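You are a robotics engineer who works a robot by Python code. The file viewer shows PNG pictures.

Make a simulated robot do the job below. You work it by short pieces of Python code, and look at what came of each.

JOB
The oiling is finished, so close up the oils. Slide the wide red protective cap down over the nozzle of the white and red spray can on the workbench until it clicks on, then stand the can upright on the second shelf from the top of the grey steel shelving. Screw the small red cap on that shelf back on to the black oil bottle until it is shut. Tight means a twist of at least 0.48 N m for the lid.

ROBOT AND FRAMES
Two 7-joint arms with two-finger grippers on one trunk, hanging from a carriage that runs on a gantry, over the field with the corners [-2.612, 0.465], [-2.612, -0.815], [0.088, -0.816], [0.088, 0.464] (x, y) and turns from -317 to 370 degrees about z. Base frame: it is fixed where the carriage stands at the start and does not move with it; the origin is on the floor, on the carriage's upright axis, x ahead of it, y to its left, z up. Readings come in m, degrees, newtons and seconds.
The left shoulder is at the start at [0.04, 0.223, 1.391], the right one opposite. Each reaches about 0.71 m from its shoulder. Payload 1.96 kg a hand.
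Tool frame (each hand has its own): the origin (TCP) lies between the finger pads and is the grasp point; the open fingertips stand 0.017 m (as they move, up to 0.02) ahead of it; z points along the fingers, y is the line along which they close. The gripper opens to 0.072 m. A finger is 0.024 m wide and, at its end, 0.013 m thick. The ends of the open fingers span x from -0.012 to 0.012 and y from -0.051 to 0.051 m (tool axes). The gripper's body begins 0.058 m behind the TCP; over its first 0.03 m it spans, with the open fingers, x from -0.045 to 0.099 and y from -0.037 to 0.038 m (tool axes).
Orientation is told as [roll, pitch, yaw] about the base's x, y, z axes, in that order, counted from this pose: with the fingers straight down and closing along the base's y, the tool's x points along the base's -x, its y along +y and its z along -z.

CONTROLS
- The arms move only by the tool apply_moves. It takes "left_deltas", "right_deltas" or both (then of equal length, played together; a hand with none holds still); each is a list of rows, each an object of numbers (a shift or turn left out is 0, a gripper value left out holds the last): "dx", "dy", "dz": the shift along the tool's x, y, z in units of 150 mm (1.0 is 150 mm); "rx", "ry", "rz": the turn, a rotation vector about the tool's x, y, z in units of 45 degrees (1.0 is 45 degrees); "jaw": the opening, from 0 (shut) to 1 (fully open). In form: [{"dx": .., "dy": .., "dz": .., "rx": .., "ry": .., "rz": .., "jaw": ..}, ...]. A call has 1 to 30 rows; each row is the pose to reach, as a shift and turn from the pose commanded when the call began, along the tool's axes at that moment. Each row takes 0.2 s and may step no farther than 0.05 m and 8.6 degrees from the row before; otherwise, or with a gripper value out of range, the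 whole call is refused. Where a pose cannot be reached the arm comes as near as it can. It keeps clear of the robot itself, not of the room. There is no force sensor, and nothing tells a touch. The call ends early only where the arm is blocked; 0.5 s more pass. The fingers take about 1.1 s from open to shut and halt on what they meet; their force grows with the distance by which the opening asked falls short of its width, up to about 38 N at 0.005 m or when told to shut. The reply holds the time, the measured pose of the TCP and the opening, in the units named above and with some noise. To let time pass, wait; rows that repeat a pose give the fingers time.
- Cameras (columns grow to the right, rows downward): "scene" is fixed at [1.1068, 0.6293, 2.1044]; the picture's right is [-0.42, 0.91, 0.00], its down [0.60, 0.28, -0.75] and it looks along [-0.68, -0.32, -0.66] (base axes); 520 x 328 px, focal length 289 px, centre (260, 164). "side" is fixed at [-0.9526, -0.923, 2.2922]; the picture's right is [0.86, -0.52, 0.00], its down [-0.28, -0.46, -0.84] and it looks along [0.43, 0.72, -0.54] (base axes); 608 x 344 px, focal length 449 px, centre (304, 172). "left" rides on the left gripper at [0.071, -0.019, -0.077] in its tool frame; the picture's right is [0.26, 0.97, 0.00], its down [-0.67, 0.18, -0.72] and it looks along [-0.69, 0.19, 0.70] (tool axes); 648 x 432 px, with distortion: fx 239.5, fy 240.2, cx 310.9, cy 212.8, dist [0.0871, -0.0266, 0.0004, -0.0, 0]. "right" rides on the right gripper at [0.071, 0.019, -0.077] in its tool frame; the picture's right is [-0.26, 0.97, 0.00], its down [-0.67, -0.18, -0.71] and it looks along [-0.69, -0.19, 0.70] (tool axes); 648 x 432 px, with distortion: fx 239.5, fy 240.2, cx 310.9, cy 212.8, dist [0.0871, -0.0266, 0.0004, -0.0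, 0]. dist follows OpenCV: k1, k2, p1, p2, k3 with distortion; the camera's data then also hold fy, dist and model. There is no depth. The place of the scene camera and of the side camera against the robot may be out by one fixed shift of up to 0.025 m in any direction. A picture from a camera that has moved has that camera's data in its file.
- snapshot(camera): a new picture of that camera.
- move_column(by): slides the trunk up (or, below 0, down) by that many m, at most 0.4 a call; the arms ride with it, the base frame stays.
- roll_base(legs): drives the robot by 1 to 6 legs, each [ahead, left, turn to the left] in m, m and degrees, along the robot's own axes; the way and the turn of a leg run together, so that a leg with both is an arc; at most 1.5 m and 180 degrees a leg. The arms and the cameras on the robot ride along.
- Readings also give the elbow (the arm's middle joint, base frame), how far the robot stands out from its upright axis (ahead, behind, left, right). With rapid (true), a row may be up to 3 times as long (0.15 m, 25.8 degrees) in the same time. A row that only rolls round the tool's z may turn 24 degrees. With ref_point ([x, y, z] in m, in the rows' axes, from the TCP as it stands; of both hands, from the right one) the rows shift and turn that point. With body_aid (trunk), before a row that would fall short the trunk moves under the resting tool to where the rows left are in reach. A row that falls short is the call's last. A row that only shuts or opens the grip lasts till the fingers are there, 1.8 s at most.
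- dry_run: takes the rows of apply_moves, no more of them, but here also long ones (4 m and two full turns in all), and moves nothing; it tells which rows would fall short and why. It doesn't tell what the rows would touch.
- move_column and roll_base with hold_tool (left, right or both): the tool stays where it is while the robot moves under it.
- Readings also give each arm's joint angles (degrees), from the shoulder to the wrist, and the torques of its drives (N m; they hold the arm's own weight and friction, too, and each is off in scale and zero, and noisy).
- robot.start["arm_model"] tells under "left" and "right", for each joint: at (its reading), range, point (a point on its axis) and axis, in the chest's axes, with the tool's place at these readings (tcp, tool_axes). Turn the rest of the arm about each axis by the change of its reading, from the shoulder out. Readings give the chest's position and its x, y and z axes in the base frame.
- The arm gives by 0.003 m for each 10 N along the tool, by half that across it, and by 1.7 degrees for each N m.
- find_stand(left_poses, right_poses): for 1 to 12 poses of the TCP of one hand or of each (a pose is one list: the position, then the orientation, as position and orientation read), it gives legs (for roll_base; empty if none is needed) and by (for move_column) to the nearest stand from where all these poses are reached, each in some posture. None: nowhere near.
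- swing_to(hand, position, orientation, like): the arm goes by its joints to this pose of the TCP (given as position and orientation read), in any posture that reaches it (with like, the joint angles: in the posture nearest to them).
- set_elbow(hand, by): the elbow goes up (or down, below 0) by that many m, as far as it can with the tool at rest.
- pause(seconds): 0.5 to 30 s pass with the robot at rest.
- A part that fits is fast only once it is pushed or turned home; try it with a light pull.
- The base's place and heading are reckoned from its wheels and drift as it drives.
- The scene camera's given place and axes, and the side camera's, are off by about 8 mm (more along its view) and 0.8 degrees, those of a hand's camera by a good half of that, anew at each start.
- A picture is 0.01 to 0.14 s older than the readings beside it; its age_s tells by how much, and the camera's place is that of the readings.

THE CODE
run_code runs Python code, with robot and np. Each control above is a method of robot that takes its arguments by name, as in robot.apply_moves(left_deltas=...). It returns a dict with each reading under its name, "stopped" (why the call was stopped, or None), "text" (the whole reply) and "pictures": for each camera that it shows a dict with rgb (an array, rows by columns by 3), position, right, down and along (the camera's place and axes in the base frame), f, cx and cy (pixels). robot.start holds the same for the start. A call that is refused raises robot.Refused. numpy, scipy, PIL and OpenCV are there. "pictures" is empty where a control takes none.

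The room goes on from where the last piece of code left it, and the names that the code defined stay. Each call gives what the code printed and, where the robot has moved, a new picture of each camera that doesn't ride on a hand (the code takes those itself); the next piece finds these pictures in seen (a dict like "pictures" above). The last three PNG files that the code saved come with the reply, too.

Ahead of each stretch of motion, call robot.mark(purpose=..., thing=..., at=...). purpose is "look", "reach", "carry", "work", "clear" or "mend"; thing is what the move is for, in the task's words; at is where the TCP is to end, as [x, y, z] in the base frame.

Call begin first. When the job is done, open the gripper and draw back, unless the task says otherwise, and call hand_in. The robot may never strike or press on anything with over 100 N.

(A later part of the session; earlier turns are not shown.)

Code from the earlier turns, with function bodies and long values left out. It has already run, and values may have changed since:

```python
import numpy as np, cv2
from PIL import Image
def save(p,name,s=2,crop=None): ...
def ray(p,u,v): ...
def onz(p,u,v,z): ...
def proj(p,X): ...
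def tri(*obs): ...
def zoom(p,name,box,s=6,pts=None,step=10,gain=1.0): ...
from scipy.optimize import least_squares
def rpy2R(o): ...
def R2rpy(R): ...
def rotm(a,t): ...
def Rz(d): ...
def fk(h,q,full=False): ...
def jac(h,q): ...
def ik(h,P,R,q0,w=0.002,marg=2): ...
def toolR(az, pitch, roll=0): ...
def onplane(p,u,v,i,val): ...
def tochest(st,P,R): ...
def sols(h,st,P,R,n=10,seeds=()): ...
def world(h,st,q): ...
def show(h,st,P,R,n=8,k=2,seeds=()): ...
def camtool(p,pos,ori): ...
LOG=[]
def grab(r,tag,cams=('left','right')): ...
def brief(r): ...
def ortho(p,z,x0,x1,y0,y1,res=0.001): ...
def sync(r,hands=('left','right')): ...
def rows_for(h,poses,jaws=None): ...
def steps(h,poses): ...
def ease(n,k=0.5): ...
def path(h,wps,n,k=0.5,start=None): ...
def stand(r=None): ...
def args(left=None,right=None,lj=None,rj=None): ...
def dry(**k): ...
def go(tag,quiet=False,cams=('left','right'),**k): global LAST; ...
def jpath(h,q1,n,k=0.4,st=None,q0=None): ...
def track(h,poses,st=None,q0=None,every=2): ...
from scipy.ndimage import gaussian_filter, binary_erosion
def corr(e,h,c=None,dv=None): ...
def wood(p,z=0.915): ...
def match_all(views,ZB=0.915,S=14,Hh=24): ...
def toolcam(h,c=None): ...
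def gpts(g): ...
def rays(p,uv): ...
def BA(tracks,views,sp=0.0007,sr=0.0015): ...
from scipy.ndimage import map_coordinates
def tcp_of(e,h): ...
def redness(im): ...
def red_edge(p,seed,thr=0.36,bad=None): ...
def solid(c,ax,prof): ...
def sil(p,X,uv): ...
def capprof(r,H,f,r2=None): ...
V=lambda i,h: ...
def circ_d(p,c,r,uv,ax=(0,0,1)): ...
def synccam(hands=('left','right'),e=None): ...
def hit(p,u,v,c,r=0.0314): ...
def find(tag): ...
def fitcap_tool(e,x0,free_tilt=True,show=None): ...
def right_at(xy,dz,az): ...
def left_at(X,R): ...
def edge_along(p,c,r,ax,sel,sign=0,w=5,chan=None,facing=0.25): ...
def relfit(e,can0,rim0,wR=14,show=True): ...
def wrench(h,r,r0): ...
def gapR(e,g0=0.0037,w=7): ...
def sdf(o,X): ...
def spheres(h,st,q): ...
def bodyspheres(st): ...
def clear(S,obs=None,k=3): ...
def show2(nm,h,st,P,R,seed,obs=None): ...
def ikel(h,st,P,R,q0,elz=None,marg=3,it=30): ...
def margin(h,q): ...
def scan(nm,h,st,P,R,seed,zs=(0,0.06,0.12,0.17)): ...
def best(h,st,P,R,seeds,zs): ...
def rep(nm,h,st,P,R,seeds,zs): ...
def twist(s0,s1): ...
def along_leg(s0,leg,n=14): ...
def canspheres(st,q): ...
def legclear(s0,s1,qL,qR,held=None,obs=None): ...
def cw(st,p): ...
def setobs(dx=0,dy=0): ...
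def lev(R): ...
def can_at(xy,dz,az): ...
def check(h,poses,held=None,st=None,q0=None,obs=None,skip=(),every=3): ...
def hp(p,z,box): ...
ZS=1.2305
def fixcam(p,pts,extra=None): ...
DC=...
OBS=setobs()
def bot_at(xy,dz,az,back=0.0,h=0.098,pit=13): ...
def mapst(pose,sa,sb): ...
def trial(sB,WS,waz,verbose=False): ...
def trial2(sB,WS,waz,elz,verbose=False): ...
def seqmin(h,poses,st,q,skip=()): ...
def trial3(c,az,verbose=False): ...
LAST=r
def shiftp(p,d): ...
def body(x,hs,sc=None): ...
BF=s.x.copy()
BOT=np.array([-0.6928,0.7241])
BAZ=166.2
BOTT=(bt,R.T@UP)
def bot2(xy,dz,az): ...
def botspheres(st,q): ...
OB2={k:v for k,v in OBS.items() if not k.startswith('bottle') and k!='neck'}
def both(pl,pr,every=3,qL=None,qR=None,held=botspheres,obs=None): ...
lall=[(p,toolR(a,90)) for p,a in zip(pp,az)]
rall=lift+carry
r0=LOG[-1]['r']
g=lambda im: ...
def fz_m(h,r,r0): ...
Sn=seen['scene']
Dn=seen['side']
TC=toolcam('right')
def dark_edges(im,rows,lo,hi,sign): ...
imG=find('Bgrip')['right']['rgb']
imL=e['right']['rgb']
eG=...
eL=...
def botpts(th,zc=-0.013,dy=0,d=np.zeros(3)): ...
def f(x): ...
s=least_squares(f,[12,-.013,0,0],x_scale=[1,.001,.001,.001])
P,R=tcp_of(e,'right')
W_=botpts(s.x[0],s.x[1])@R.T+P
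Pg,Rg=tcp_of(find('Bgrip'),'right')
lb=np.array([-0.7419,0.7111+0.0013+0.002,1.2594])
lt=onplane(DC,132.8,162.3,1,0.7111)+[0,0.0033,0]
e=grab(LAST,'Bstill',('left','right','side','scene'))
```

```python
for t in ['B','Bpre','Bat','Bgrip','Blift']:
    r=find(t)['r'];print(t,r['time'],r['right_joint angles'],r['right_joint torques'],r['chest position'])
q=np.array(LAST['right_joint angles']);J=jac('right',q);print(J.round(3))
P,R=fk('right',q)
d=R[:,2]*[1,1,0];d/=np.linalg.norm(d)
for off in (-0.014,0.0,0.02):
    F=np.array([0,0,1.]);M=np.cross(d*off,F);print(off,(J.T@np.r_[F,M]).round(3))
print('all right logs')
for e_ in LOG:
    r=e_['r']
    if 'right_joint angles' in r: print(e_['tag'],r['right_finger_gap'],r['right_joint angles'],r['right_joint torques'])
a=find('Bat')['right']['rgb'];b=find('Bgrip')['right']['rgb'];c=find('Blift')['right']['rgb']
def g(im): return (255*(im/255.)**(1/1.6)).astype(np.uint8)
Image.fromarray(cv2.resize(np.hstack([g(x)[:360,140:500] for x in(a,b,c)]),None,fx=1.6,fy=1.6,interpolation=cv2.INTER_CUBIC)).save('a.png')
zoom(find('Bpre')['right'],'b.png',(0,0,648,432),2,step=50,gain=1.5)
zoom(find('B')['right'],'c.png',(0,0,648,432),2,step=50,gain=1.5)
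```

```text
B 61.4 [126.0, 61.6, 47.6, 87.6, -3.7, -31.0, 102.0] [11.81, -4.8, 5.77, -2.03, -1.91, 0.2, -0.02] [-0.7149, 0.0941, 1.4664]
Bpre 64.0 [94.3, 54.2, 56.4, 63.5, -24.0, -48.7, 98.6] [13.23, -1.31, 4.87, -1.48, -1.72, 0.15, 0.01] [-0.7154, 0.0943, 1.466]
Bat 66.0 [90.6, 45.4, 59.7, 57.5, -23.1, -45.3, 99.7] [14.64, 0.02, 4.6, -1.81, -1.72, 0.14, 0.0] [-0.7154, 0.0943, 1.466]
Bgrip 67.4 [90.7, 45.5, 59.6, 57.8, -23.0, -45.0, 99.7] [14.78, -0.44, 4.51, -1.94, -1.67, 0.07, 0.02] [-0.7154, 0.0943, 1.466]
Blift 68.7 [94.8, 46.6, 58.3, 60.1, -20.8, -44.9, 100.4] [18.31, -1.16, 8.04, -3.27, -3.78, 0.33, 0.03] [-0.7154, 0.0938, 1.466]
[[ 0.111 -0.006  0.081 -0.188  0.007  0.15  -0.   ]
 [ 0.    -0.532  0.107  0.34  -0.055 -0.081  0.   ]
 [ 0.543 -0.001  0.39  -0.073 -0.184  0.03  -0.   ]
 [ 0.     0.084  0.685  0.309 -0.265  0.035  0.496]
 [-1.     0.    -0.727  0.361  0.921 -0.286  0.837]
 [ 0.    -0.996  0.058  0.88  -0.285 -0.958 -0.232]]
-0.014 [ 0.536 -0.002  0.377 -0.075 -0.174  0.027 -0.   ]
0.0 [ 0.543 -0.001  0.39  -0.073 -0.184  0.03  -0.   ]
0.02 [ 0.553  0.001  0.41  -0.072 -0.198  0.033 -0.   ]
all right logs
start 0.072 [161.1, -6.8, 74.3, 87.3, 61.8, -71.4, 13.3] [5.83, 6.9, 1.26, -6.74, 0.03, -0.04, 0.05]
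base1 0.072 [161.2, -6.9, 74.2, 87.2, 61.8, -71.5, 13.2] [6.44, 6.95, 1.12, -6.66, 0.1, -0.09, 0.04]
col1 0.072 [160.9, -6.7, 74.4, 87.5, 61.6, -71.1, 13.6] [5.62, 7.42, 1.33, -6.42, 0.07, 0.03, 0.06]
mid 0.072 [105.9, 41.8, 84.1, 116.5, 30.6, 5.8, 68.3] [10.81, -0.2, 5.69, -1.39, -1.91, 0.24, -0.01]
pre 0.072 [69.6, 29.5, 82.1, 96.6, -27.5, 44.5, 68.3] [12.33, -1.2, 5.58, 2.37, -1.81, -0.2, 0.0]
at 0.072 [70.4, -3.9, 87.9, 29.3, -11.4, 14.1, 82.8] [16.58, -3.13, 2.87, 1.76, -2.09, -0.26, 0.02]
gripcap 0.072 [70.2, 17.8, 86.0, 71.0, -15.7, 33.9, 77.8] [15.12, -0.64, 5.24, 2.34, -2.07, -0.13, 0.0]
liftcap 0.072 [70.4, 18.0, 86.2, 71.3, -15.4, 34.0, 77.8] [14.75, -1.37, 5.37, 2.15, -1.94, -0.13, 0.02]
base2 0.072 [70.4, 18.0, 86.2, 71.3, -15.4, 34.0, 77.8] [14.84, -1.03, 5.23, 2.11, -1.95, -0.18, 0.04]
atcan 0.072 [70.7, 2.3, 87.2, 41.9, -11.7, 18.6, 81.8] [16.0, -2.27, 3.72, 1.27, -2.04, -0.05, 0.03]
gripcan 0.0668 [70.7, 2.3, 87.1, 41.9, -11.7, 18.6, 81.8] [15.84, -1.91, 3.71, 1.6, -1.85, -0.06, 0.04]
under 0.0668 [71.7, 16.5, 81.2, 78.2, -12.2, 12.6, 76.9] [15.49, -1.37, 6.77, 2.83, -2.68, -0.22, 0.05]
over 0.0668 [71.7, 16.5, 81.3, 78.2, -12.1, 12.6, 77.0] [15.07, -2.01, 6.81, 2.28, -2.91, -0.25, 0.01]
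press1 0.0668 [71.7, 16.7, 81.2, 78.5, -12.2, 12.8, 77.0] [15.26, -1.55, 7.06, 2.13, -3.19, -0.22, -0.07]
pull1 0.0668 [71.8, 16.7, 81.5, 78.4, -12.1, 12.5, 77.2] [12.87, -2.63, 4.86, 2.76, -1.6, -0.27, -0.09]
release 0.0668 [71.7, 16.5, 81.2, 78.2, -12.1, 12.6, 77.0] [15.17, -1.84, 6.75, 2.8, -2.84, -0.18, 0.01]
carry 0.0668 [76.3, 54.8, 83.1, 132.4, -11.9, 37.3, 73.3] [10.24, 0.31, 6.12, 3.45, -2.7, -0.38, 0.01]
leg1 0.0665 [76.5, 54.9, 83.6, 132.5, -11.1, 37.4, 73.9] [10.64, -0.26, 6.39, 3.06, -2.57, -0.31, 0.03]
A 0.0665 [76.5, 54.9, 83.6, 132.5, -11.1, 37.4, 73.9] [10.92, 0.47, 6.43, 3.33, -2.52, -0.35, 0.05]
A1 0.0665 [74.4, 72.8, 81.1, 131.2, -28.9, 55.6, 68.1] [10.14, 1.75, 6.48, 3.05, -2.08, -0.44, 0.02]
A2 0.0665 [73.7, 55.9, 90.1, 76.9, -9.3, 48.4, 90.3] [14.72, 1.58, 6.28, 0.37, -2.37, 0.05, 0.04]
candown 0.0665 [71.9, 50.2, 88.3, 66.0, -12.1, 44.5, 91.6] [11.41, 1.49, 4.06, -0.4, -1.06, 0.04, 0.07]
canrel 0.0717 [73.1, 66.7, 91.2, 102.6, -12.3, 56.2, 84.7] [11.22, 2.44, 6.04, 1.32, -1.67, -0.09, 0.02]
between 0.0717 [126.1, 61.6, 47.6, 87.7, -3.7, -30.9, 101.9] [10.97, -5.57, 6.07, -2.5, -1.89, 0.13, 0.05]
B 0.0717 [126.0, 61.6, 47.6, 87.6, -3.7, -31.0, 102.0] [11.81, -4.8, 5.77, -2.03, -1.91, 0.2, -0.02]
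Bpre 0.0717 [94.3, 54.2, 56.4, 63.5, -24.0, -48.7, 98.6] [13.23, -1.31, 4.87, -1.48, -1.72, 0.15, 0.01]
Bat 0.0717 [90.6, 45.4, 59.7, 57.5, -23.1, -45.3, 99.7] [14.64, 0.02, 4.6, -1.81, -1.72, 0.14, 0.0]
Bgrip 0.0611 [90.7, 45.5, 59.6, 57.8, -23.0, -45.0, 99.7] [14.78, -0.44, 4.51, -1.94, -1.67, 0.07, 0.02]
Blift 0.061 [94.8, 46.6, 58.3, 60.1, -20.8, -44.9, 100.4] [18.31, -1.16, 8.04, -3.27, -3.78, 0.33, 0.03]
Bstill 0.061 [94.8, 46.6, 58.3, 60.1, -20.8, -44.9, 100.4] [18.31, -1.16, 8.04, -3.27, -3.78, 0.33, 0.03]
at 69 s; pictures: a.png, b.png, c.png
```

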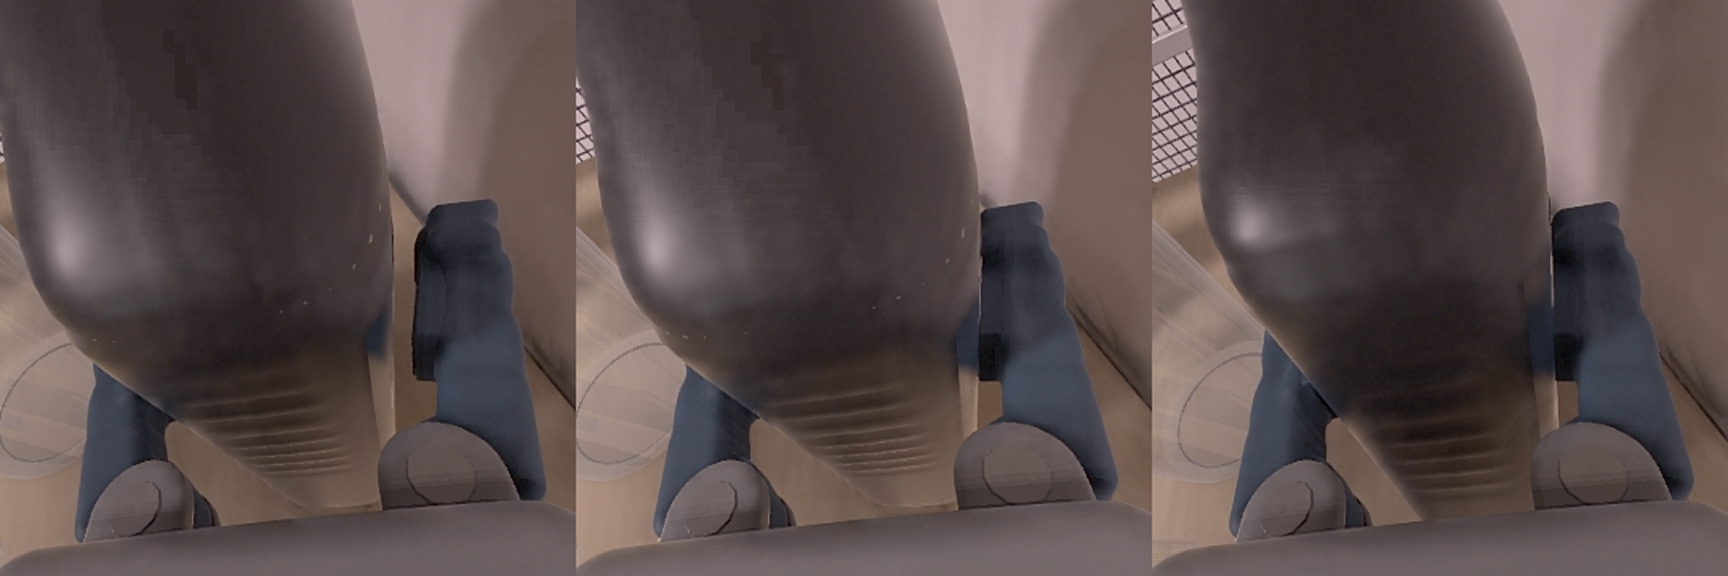

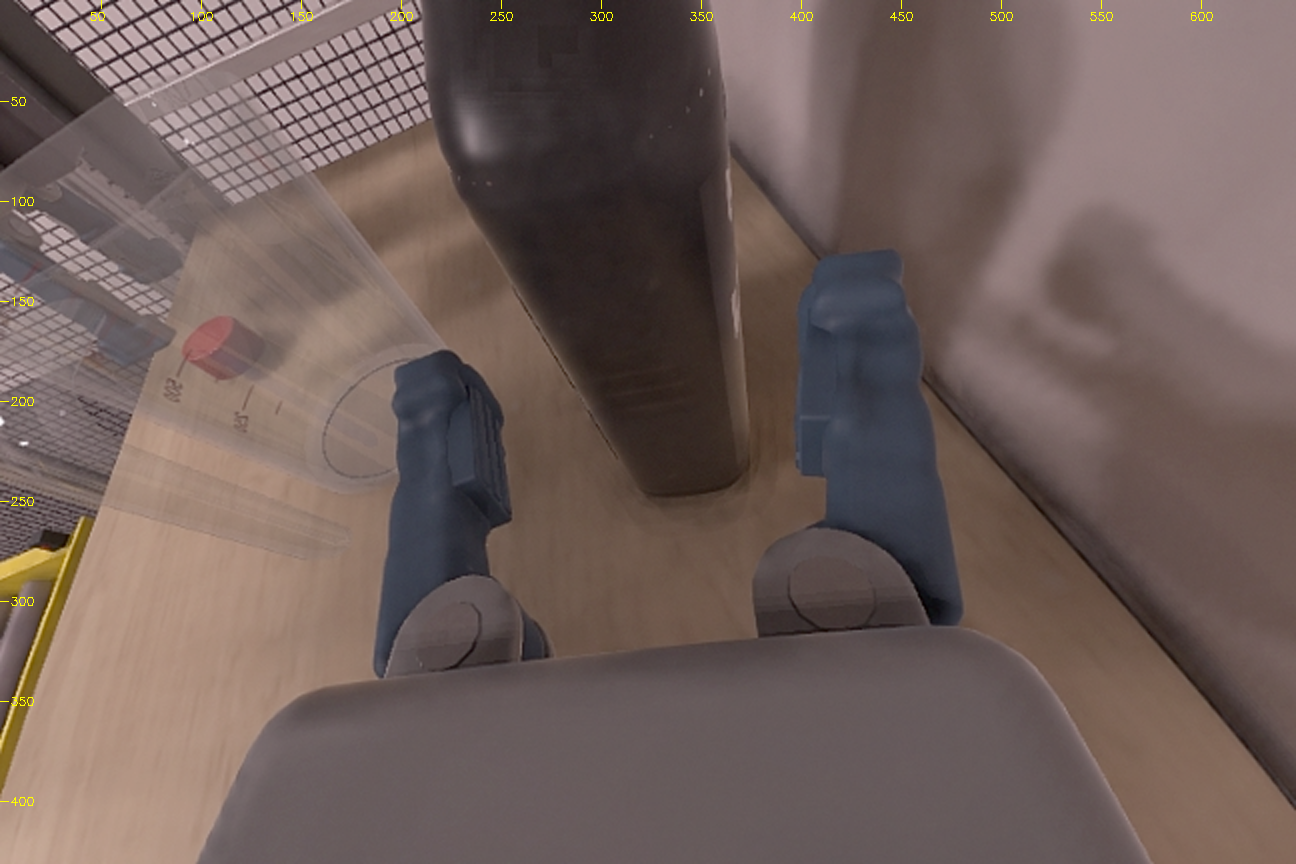

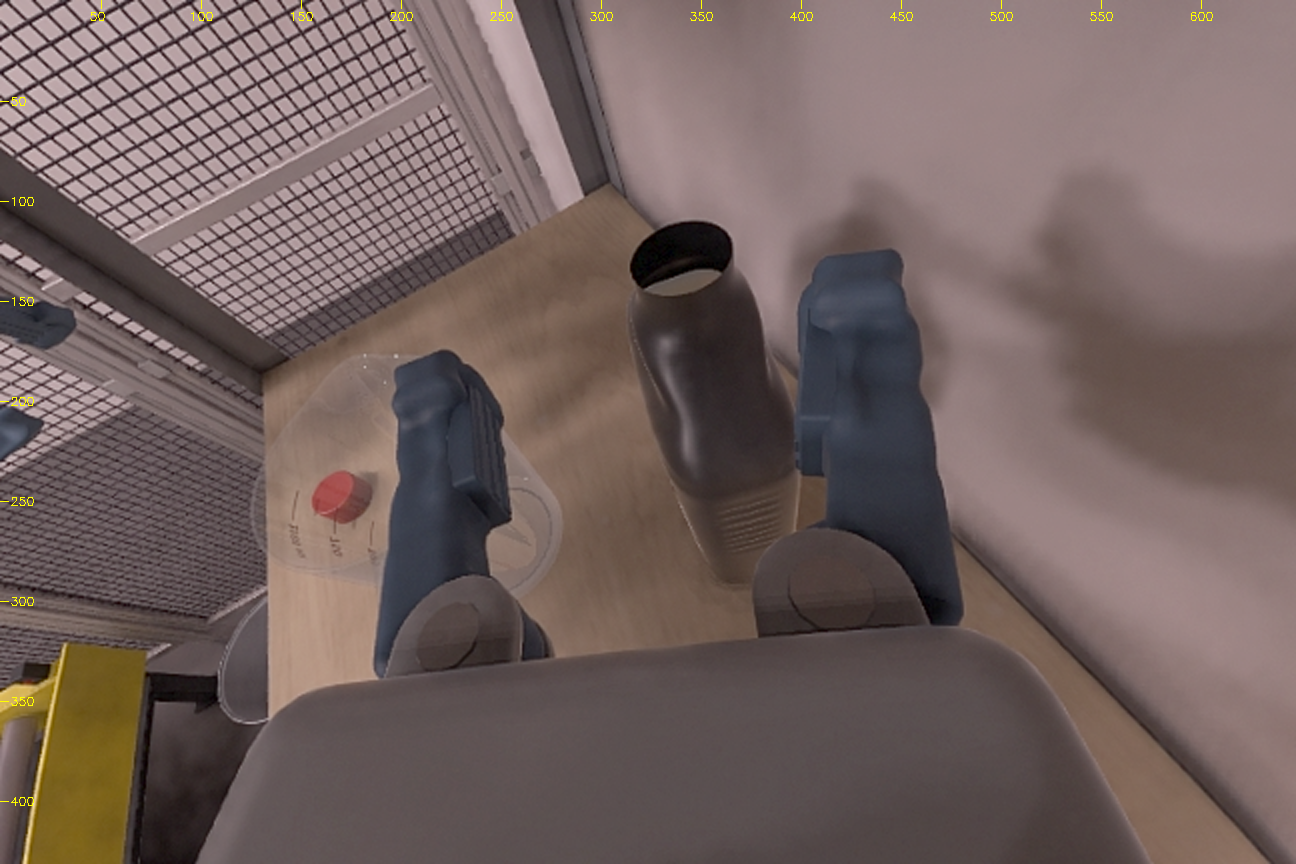

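```python
print(len(rall),len(lall))
for i,(a,b) in enumerate(zip(lall,rall)): print(i,np.round(a[0],3),np.round(R2rpy(a[1]),0),np.round(b[0],3),np.round(R2rpy(b[1]),1))
TH0=12.0;ZC=-0.014
def bot3(xy,dz,az,th=None):
    th=TH0 if th is None else th
    P,R=bot2(xy,dz,az);c=P+R@[0,0,ZC];R2=R@rotm([0,1,0],np.radians(th));return c-R2@[0,0,ZC],R2
P,R=bot3(BOT,0,BAZ);print(P,R[:,2],R2rpy(R))
def botspheres(st,q):
    P,R=fk('right',q);P=Rz(st[2])@P+[st[0],st[1],st[3]];R=Rz(st[2])@R
    Q=rotm([0,-1,0],np.radians(TH0));c0=np.array([0,0,ZC]);b=P+R@(c0+Q@(BOTT[0]-c0));a=R@Q@BOTT[1];d=np.cross(a,R[:,1])
    return [(b+d*u+a*z,.029,'held') for u in(-.03,0,.03) for z in(.022,.08,.14)]+[(b+a*.195,.018,'held')]
for az in (BAZ,BAZ-10,BAZ+10):
    print('az',az)
    check('right',[bot3(BOT,dz,az) for dz in (0.2,0.15,0.1,0.05,0.0)],held=botspheres,obs=OB2,skip=[('shelf','held')],every=2)
```

```text
32 32
0 [-0.863  0.455  1.257] [  0.   0. 100.] [-0.669  0.718  1.338] [  0.   77.  -13.8]
1 [-0.863  0.455  1.266] [  0.   0. 102.] [-0.669  0.718  1.346] [  0.   77.  -13.8]
2 [-0.863  0.455  1.28 ] [  0.   0. 108.] [-0.669  0.718  1.356] [  0.   77.  -13.8]
3 [-0.863  0.455  1.294] [  0.   0. 115.] [-0.669  0.718  1.366] [  0.   77.  -13.8]
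4 [-0.864  0.452  1.302] [  0.   0. 123.] [-0.669  0.718  1.377] [  0.   77.  -13.8]
5 [-0.865  0.447  1.314] [  0.   0. 132.] [-0.669  0.718  1.391] [  0.   77.  -13.8]
6 [-0.868  0.44   1.327] [  0.   0. 140.] [-0.669  0.718  1.407] [  0.   77.  -13.8]
7 [-0.871  0.431  1.341] [  0.   0. 149.] [-0.669  0.717  1.424] [  0.   77.  -13.8]
8 [-0.875  0.42   1.354] [  0.   0. 157.] [-0.669  0.716  1.443] [  0.   77.  -13.8]
9 [-0.88   0.405  1.365] [  0.   0. 165.] [-0.669  0.714  1.464] [  0.   77.  -13.8]
10 [-0.887  0.386  1.375] [  0.   0. 174.] [-0.671  0.707  1.489] [  0.   77.  -13.8]
11 [-0.894  0.367  1.383] [   0.    0. -178.] [-0.674  0.696  1.512] [  0.   77.  -13.8]
12 [-0.902  0.347  1.39 ] [   0.    0. -169.] [-0.679  0.681  1.524] [  0.   77.  -13.7]
13 [-0.908  0.329  1.398] [   0.    0. -161.] [-0.688  0.659  1.532] [  0.   77.  -13.4]
14 [-0.914  0.314  1.405] [   0.    0. -153.] [-0.701  0.631  1.538] [  0.   77.  -13.1]
15 [-0.919  0.302  1.412] [   0.    0. -144.] [-0.716  0.604  1.54 ] [  0.   77.  -12.9]
16 [-0.922  0.292  1.416] [   0.    0. -136.] [-0.731  0.579  1.54 ] [  0.   77.  -12.7]
17 [-0.925  0.285  1.42 ] [   0.    0. -127.] [-0.749  0.554  1.54 ] [  0.   77.  -12.5]
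18 [-0.925  0.285  1.42 ] [   0.    0. -119.] [-0.769  0.529  1.54 ] [  0.   77.  -12.4]
19 [-0.925  0.285  1.42 ] [   0.    0. -111.] [-0.788  0.507  1.54 ] [  0.   77.  -12.2]
20 [-0.925  0.285  1.42 ] [   0.    0. -102.] [-0.805  0.486  1.54 ] [  0.   77.  -12.1]
21 [-0.925  0.285  1.42 ] [   0.    0. -102.] [-0.821  0.466  1.537] [  0.  77. -12.]
22 [-0.925  0.285  1.42 ] [   0.    0. -102.] [-0.835  0.447  1.517] [  0.  77. -12.]
23 [-0.925  0.285  1.42 ] [   0.    0. -102.] [-0.843  0.44   1.494] [  0.  77. -12.]
24 [-0.925  0.285  1.42 ] [   0.    0. -102.] [-0.845  0.44   1.471] [  0.  77. -12.]
25 [-0.925  0.285  1.42 ] [   0.    0. -102.] [-0.847  0.441  1.447] [  0.  77. -12.]
26 [-0.925  0.285  1.42 ] [   0.    0. -102.] [-0.847  0.442  1.425] [  0.  77. -12.]
27 [-0.925  0.285  1.42 ] [   0.    0. -102.] [-0.848  0.442  1.405] [  0.  77. -12.]
28 [-0.925  0.285  1.42 ] [   0.    0. -102.] [-0.848  0.442  1.388] [  0.  77. -12.]
29 [-0.925  0.285  1.42 ] [   0.    0. -102.] [-0.848  0.442  1.372] [  0.  77. -12.]
30 [-0.925  0.285  1.42 ] [   0.    0. -102.] [-0.848  0.442  1.359] [  0.  77. -12.]
31 [-0.925  0.285  1.42 ] [   0.    0. -102.] [-0.848  0.442  1.348] [  0.  77. -12.]
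[-0.66886803  0.71822175  1.33840498] [-0.97098637  0.23849713 -0.01745241] [ 3.64173511e-13  8.90000000e+01 -1.38000000e+01]
az 166.2
0 [-0.669  0.718  1.538] [110.  49.  66.  61. -17. -47. 112.] el [-0.4   0.43  1.52] [(0.052, 'wall', 'finger'), (0.092, 'jug', 'held')] 
2 [-0.669  0.718  1.438] [ 96.  50.  66.  62. -26. -44. 106.] el [-0.4   0.43  1.47] [(0.052, 'wall', 'finger'), (0.054, 'spout', 'fore')] 
4 [-0.669  0.718  1.338] [ 78.  44.  72.  51. -35. -48. 103.] el [-0.42  0.44  1.42] [(0.001, 'funnel2', 'fore'), (0.023, 'spout', 'fore')] 
az 156.2
0 [-0.67   0.714  1.538] [117.  54.  60.  76. -12. -29. 109.] el [-0.37  0.41  1.53] [(0.057, 'wall', 'finger'), (0.079, 'upFR', 'upper')] 
2 [-0.67   0.714  1.438] [104.  55.  58.  78. -23. -26. 103.] el [-0.37  0.42  1.49] [(0.048, 'spout', 'fore'), (0.057, 'wall', 'finger')] 
4 [-0.67   0.714  1.338] [ 86.  50.  60.  68. -36. -27. 100.] el [-0.39  0.43  1.44] [(-0.004, 'funnel2', 'fore'), (0.013, 'spout', 'fore')] 
az 176.2
0 [-0.668  0.722  1.538] [100.  38.  78.  38. -19. -69. 114.] el [-0.44  0.45  1.5 ] [(0.048, 'wall', 'finger'), (0.087, 'jug', 'held')] 
2 [-0.668  0.722  1.438] [ 88.  40.  80.  41. -25. -67. 108.] el [-0.44  0.45  1.45] [(0.048, 'spout', 'fore'), (0.048, 'wall', 'finger')] 
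4 [-0.668  0.722  1.338] [ 73.  31.  89.  24. -24. -75.  97.] el [-0.48  0.45  1.39] [(0.0, 'funnel2', 'fore'), (0.001, 'spout', 'fore')]
at 69 s; pictures: none, as the robot has not moved
```

```python
n=7
t=ease(n,0.5);print(t)
pr=[bot3(BOT,0.02+0.095*s,BAZ,TH0*s) for s in t]
pl=lall[3:3+n]
both(pl,pr,2)
dry(left=pl,right=pr)
```

```text
[0.09618635 0.23698469 0.40865548 0.59134452 0.76301531 0.90381365
 1.        ]
0 L [125   1  55  91  55 -35   9] (0.045, 'jug', 'finger') R [ 95  47  59  61 -21 -44 101] (0.036, 'spout', 'fore') (0.229, 'hand', 'finger') 
2 L [127   3  59  93  60 -35  24] (0.049, 'jug', 'finger') R [ 96  48  62  62 -22 -45 103] (0.045, 'spout', 'fore') (0.236, 'hand', 'finger') 
4 L [129   8  64  97  65 -36  40] (0.058, 'upFL', 'fore') R [ 98  49  65  63 -23 -45 105] (0.052, 'wall', 'finger') (0.25, 'finger', 'held') 
6 L [132  14  70 104  70 -37  58] (0.061, 'upFL', 'fore') R [ 98  50  67  63 -24 -45 106] (0.052, 'wall', 'finger') (0.261, 'cam', 'finger') 
left 7 max step [0.0192 8.4   ]
right 7 max step [0.0179 2.1923]
every row is in reach
at 69 s; pictures: scene, side
```

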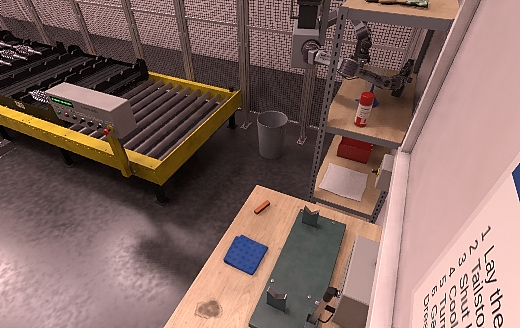

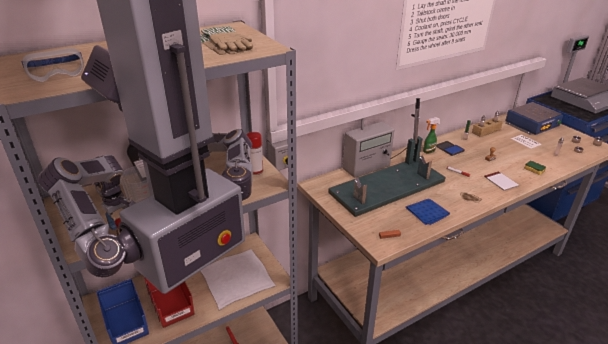

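```python
robot.mark(purpose='carry',thing='black oil bottle',at=[float(x) for x in pr[-1][0]])
e=go('Blift2',left=pl,right=pr)
a=find('Blift')['right']['rgb'];b=e['right']['rgb']
Image.fromarray(cv2.resize(np.hstack([g(x)[:360,100:500] for x in(a,b)]),None,fx=2,fy=2,interpolation=cv2.INTER_CUBIC)).save('a.png')
zoom(e['left'],'c.png',(0,0,648,432),2,step=50,gain=1.3)
```

```text
stopped : None
time : 70.7
left_position : [-0.8784, 0.4032, 1.365]
left_orientation : [0.0, 0.0, 165.0]
left_finger_gap : 0.0396
left_joint angles : [133.2, 13.1, 68.3, 104.5, 68.5, -37.8, 58.6]
left_joint torques : [14.83, 1.58, 3.29, -2.99, 0.07, -0.02, -0.14]
left_elbow : [-1.0244, 0.2446, 1.6349]
right_position : [-0.6693, 0.72, 1.4529]
right_orientation : [5.4, 88.9, -8.3]
right_finger_gap : 0.061
right_joint angles : [98.0, 49.5, 67.1, 62.6, -23.6, -44.8, 106.2]
right_joint torques : [18.5, -1.34, 8.69, -2.17, -3.84, 0.58, 0.0]
right_elbow : [-0.3942, 0.43, 1.4836]
robot x, y, heading : [-0.7141, 0.0931, 107.1]
chest position : [-0.7141, 0.095, 1.4652]
left meas-cmd mm [ 1.8 -1.4 -0.2] deg [-0.  -0.  -0.4]
right meas-cmd mm [-0.4  1.8 -0.5] deg [ 0.08 -0.12  0.1 ]
at 71 s; pictures: scene, side, a.png, c.png
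```

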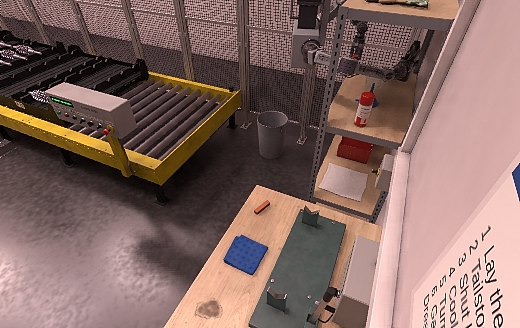

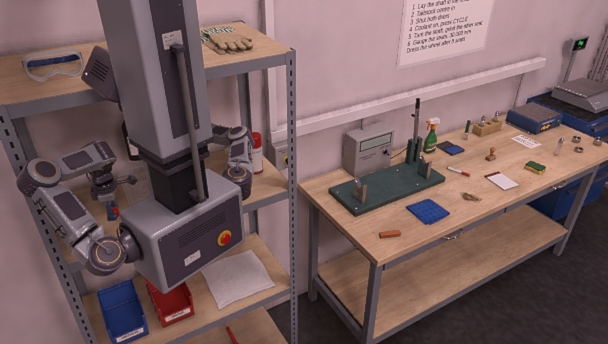

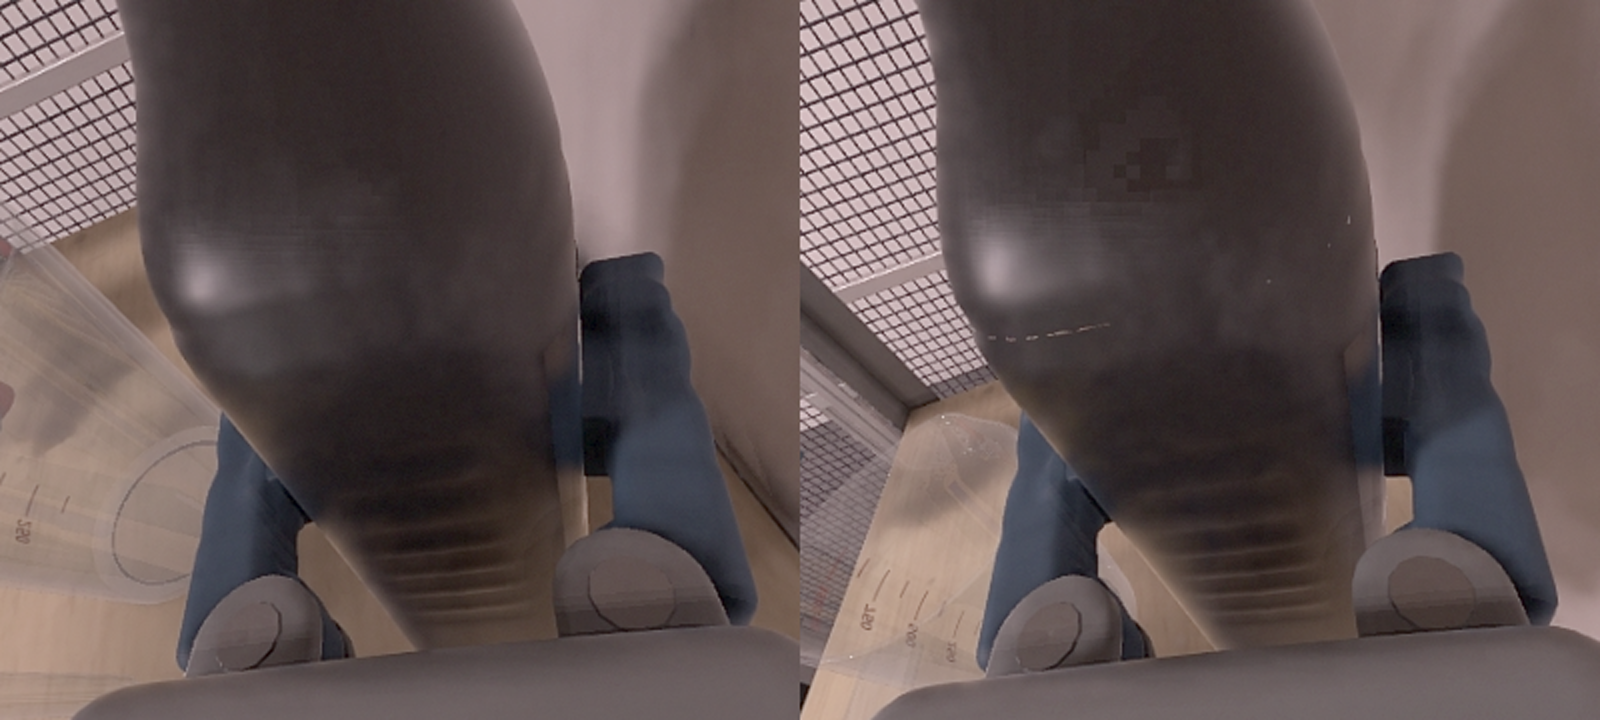

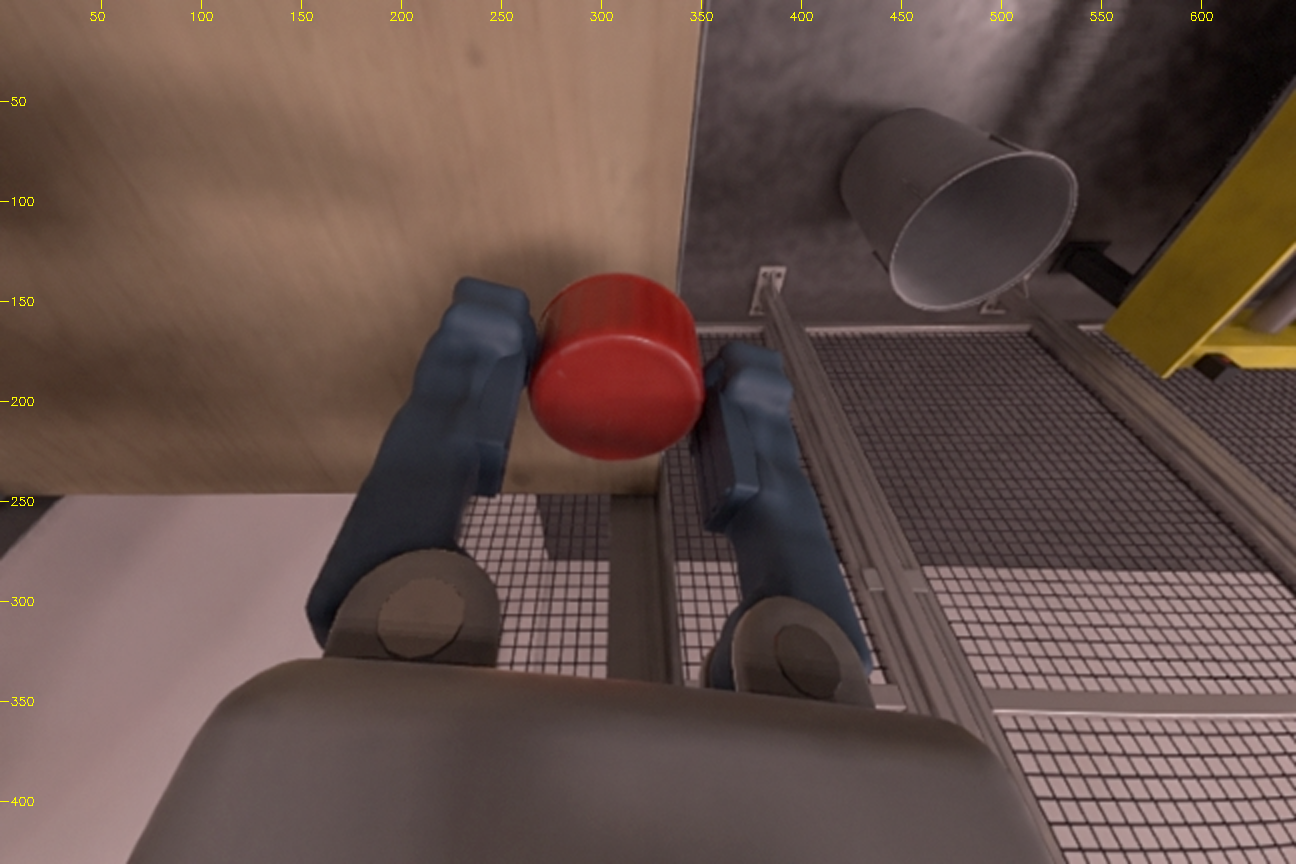

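```python
e=find('Blift2')
zoom(e['right'],'a.png',(150,0,420,340),4,step=20,gain=2.0)
zoom(find('Bgrip')['right'],'b.png',(150,0,420,340),4,step=20,gain=2.0)
zoom(seen['side'],'c.png',(90,90,200,230),8,step=10,gain=1.6)
```

```text
at 71 s; pictures: a.png, b.png, c.png
```

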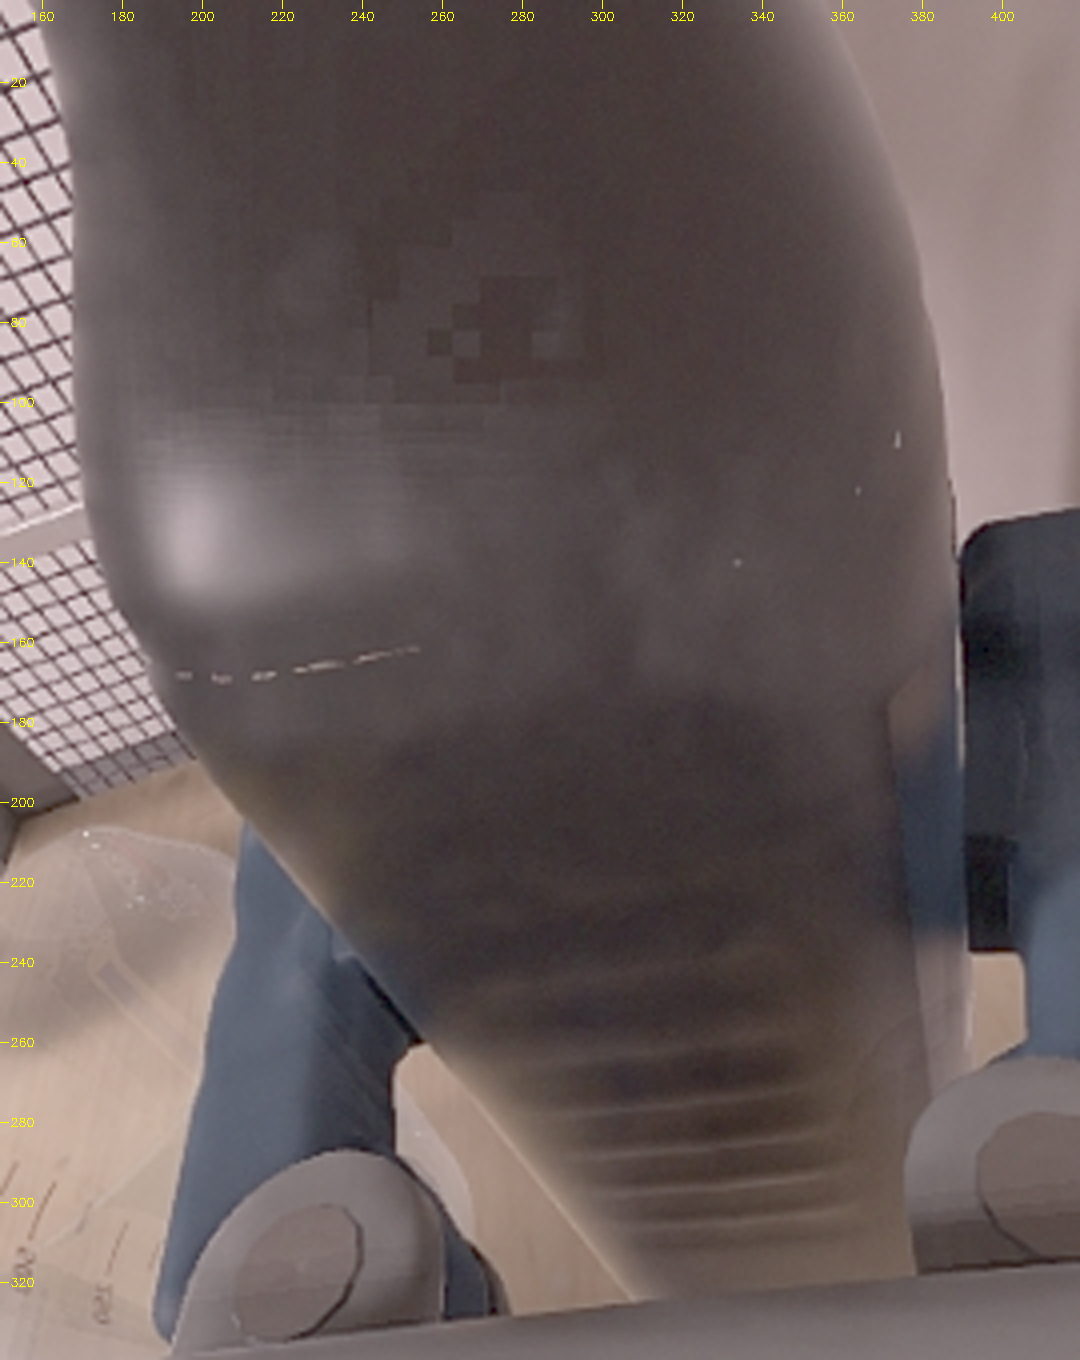

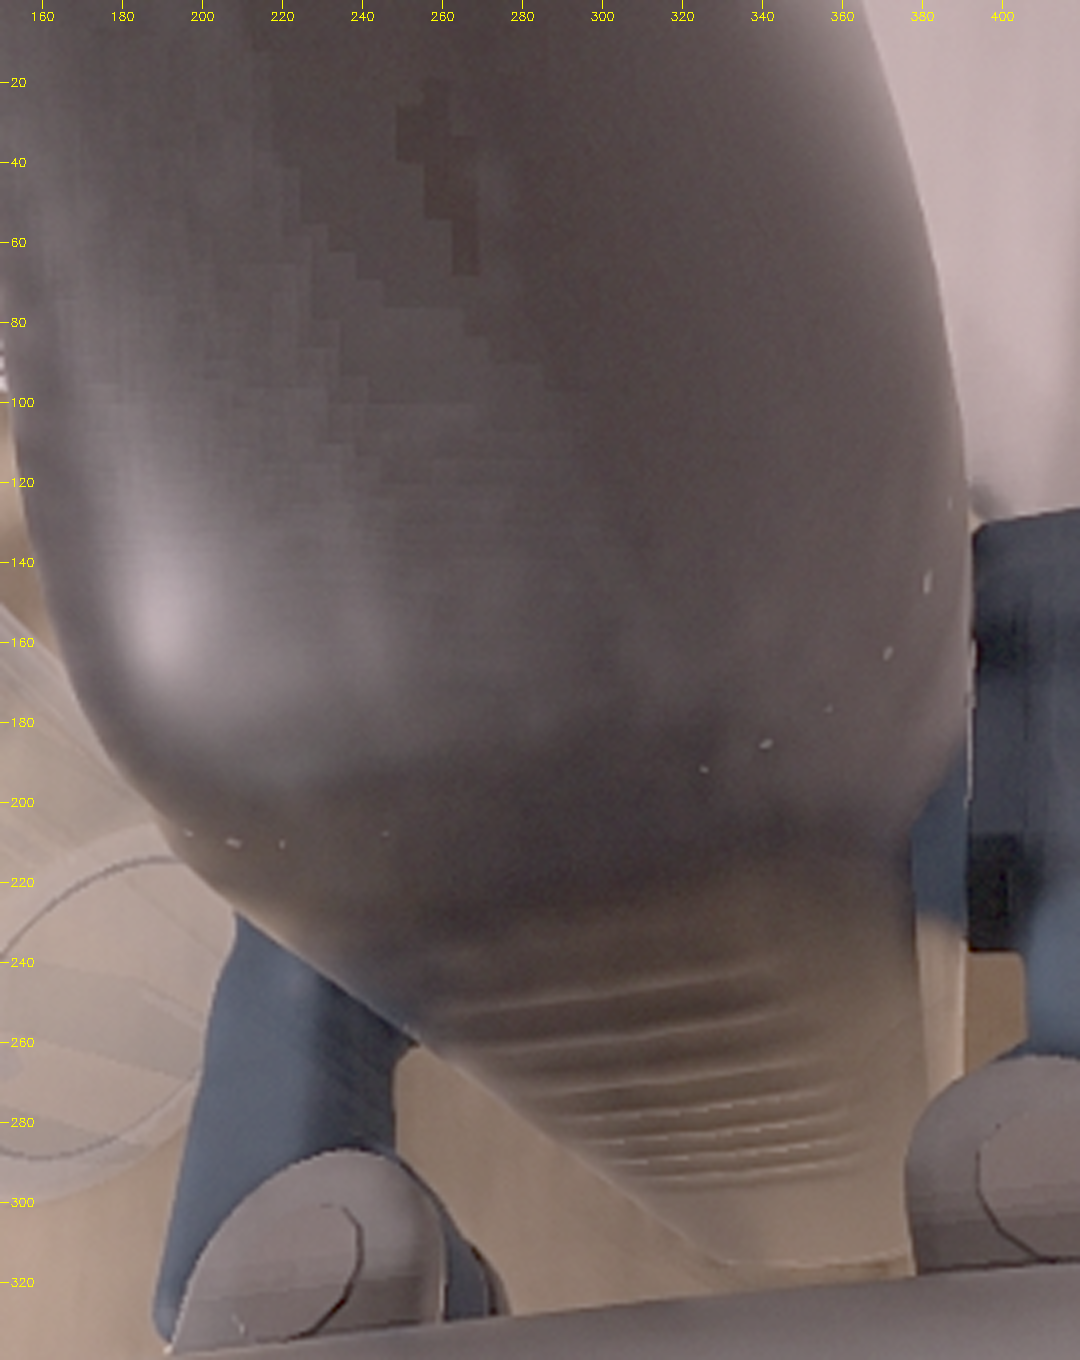

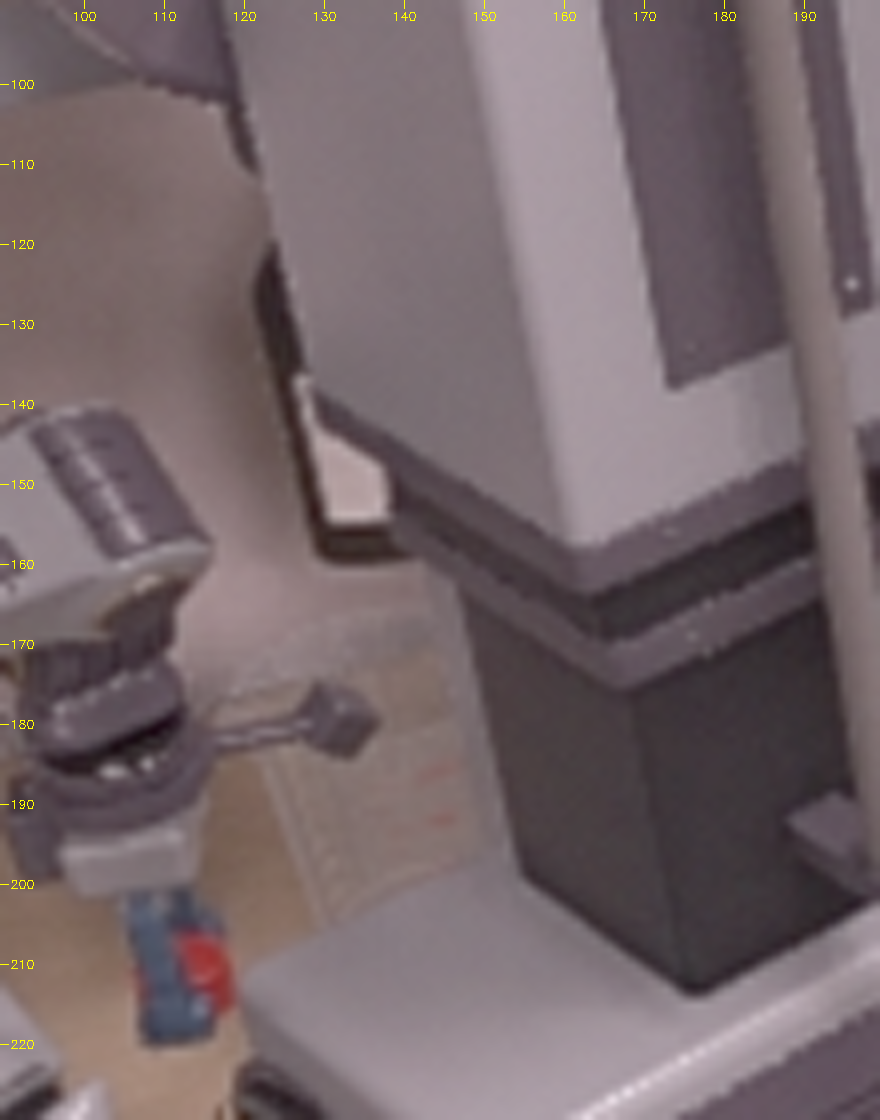

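```python
from scipy.optimize import least_squares, brentq
pc=toolcam('right')
a_=BOTT[1];u_=np.cross(a_,[0,1,0]);u_/=np.linalg.norm(u_);v_=np.cross(a_,u_)
def hit(u,v,A=0.0564,B=0.0282,n_=4.3):
    o,d=ray(pc,u,v)
    f=lambda t:(abs((o+d*t-BOTT[0])@u_/A)**n_+abs((o+d*t-BOTT[0])@v_/B)**n_)-1
    ts=np.arange(0.02,0.25,0.001);fs=np.array([f(t) for t in ts]);k=np.argmax(fs<0)
    if fs[k]>=0: return o+d*ts[np.argmin(fs)]
    return o+d*brentq(f,ts[k-1],ts[k])
F0=[(371.5,162.5),(341,185),(208,210),(220,210.5),(377,208)];F1=[(364,122),(333.5,140),(205,169),(215,168),(371.5,175)]
X0=np.array([hit(*f) for f in F0]);print('heights',((X0-BOTT[0])@a_).round(4))
def ribs(im,x=320,y0=205,y1=315):
    im=gaussian_filter(im.astype(float).mean(2),0.6);ys=np.arange(y0,y1,0.25)
    pr=np.mean([map_coordinates(im,[ys-0.1*dx,np.full(len(ys),x+dx)],order=1) for dx in range(-12,13)],0)
    from scipy.signal import find_peaks
    k,_=find_peaks(pr,prominence=0.8);return ys[k]
r0=ribs(find('Bgrip')['right']['rgb']);r1=ribs(e['right']['rgb']);print(r0,r1)
print(np.diff([(hit(320,y)-BOTT[0])@a_ for y in r0]).round(4),[(hit(320,y)-BOTT[0])@a_ for y in r0])
def edgeL(im,ys,x0):
    im=gaussian_filter(im.astype(float).mean(2),0.6);out=[]
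    for y in ys:
        xs=np.arange(x0(y)-6,x0(y)+6,0.2);pr=map_coordinates(im,[np.full(len(xs),y),xs],order=3);out.append((xs[np.argmin(np.gradient(pr))],y))
    return np.array(out)
E1=edgeL(e['right']['rgb'],np.arange(264,322,4),lambda y:258+(y-262)*50/62);print(E1.round(1).tolist())
E0=edgeL(find('Bgrip')['right']['rgb'],np.arange(266,312,4),lambda y:260+(y-263)*62/48);print(E0.round(1).tolist())
print(sil(pc,botpts(0),E0).round(1))
for th in (10,11,12,13,14): print(th,sil(pc,botpts(th,-0.014),E1).round(1))
```

```text
heights [0.1524 0.1515 0.1523 0.1519 0.1343]
[230.5  244.75 257.   269.   277.25 283.75 289.   294.25] [219.75 240.75 261.25 275.5  287.   297.   306.25]
[-0.0085 -0.0092 -0.0113 -0.0096 -0.0089 -0.0084 -0.0099] [np.float64(0.13566176764837864), np.float64(0.12714351187083076), np.float64(0.11797116263273441), np.float64(0.10668146503736903), np.float64(0.09711112023861102), np.float64(0.08816892552787532), np.float64(0.07974448725200534), np.float64(0.06981449112414963)]
[[259.4, 264.0], [262.6, 268.0], [266.5, 272.0], [270.7, 276.0], [273.7, 280.0], [276.9, 284.0], [280.0, 288.0], [283.4, 292.0], [286.6, 296.0], [289.6, 300.0], [292.9, 304.0], [296.1, 308.0], [299.3, 312.0], [302.5, 316.0], [305.4, 320.0]]
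[[265.1, 266.0], [269.6, 270.0], [275.4, 274.0], [279.4, 278.0], [284.7, 282.0], [288.3, 286.0], [297.3, 290.0], [302.2, 294.0], [308.6, 298.0], [312.0, 302.0], [318.7, 306.0], [323.3, 310.0]]
[2.4 2.7 2.4 3.1 2.9 3.9 1.5 1.6 0.8 1.8 0.8 1.1]
10 [5.1 5.1 4.8 4.1 4.3 4.3 4.5 4.4 4.4 4.6 4.6 4.6 4.6 4.6 4.9]
11 [5.1 5.  4.5 3.7 3.9 3.8 3.9 3.7 3.6 3.7 3.7 3.6 3.5 3.4 3.7]
12 [5.  4.9 4.3 3.4 3.5 3.3 3.4 3.1 2.9 2.9 2.8 2.6 2.4 2.3 2.4]
13 [5.  4.8 4.1 3.1 3.1 2.9 2.8 2.4 2.2 2.1 1.9 1.6 1.4 1.2 1.2]
14 [4.9 4.7 3.9 2.8 2.7 2.4 2.3 1.8 1.5 1.3 1.  0.7 0.4 0.1 0.1]
at 71 s; pictures: none, as the robot has not moved
```

```python
def mv(X,x):
    c=np.array([0,0,ZC]);return (X-c)@rotm([0,-1,0],np.radians(x[0])).T+c+[x[1],0,x[2]]
def fitp(A,B):
    X0=np.array([hit(*f,A=A,B=B) for f in F0[:4]]);XR=np.array([hit(320,y,A=A,B=B) for y in r0[1:]])
    Xb=body(np.r_[0,0,0,A,B,4.3],[(0,.003),(.005,0),(.152,0)])-[0,0,ZS];Xb=BOTT[0]+np.outer(Xb[:,0],u_)+np.outer(Xb[:,1],v_)+np.outer(Xb[:,2],a_)
    s0=sil(pc,Xb,E0).mean()
    def res(x):
        q=proj(pc,mv(XR,x))
        return np.r_[(proj(pc,mv(X0,x))-F1[:4]).ravel(),q[:,1]+0.1*(q[:,0]-320)-r1,0.7*(sil(pc,mv(Xb,x),E1[3:])-s0)]
    s=least_squares(res,[12,0,0],x_scale=[1,.001,.001]);print(A,B,s.x.round(4),res(s.x).round(1));return s.x
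for A,B in((0.0564,0.0282),(0.055,0.0277),(0.058,0.0277),(0.0564,0.027)): xp=fitp(A,B)
xp=fitp(0.0564,0.0277)
P,R=tcp_of(e,'right')
Xw=P+mv(botpts(0),xp)@R.T
print('base',P+R@mv(BOTT[0][None],xp)[0],'axis',R@rotm([0,-1,0],np.radians(xp[0]))@BOTT[1],'low',Xw[:,2].min()-ZS)
sd=dict(DC);sd['rgb']=seen['side']['rgb']
zoom(sd,'c.png',(100,100,170,175),12,step=10,gain=1.6,pts=proj(sd,Xw))
```

```text
0.0564 0.0282 [1.0828e+01 1.0000e-03 2.0000e-04] [-1.3 -3.  -0.4 -0.6  0.  -1.8  1.3 -0.6  4.7  3.1  2.1  1.5  1.   0.1
  0.1  1.3  1.4  1.4  1.4  1.3  1.3  1.4  1.3  1.3  1.3  1.2  1.4]
0.055 0.0277 [1.10309e+01 1.70000e-03 8.00000e-04] [-1.2 -3.1 -0.5 -1.5 -0.1 -0.5  1.1 -0.6  4.4  3.   2.1  1.7  1.3  0.5
  0.7  2.   2.   1.9  1.9  1.7  1.6  1.6  1.5  1.4  1.3  1.2  1.3]
0.058 0.0277 [ 1.07634e+01  4.00000e-04 -5.00000e-04] [-1.  -1.7 -0.3 -0.2 -0.1 -2.8  1.2 -1.   4.5  2.9  1.9  1.3  0.8 -0.2
 -0.2  0.7  0.8  0.9  1.   0.9  1.   1.1  1.1  1.1  1.2  1.2  1.4]
0.0564 0.027 [1.09962e+01 1.20000e-03 1.00000e-04] [-0.9 -1.2 -0.5 -1.2 -0.4 -2.1  0.9 -1.2  4.3  2.8  2.   1.6  1.1  0.3
  0.4  1.6  1.7  1.6  1.6  1.5  1.4  1.5  1.4  1.3  1.2  1.2  1.3]
0.0564 0.0277 [1.08952e+01 1.10000e-03 2.00000e-04] [-1.1 -2.3 -0.4 -0.8 -0.1 -1.9  1.1 -0.8  4.5  3.   2.   1.6  1.1  0.2
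  0.2  1.4  1.5  1.5  1.5  1.4  1.3  1.4  1.4  1.3  1.3  1.2  1.4]
base [-0.69699246  0.72642921  1.34689368] axis [ 0.01687909 -0.0084862   0.99982152] low 0.11536985827984769
at 71 s; pictures: c.png
```

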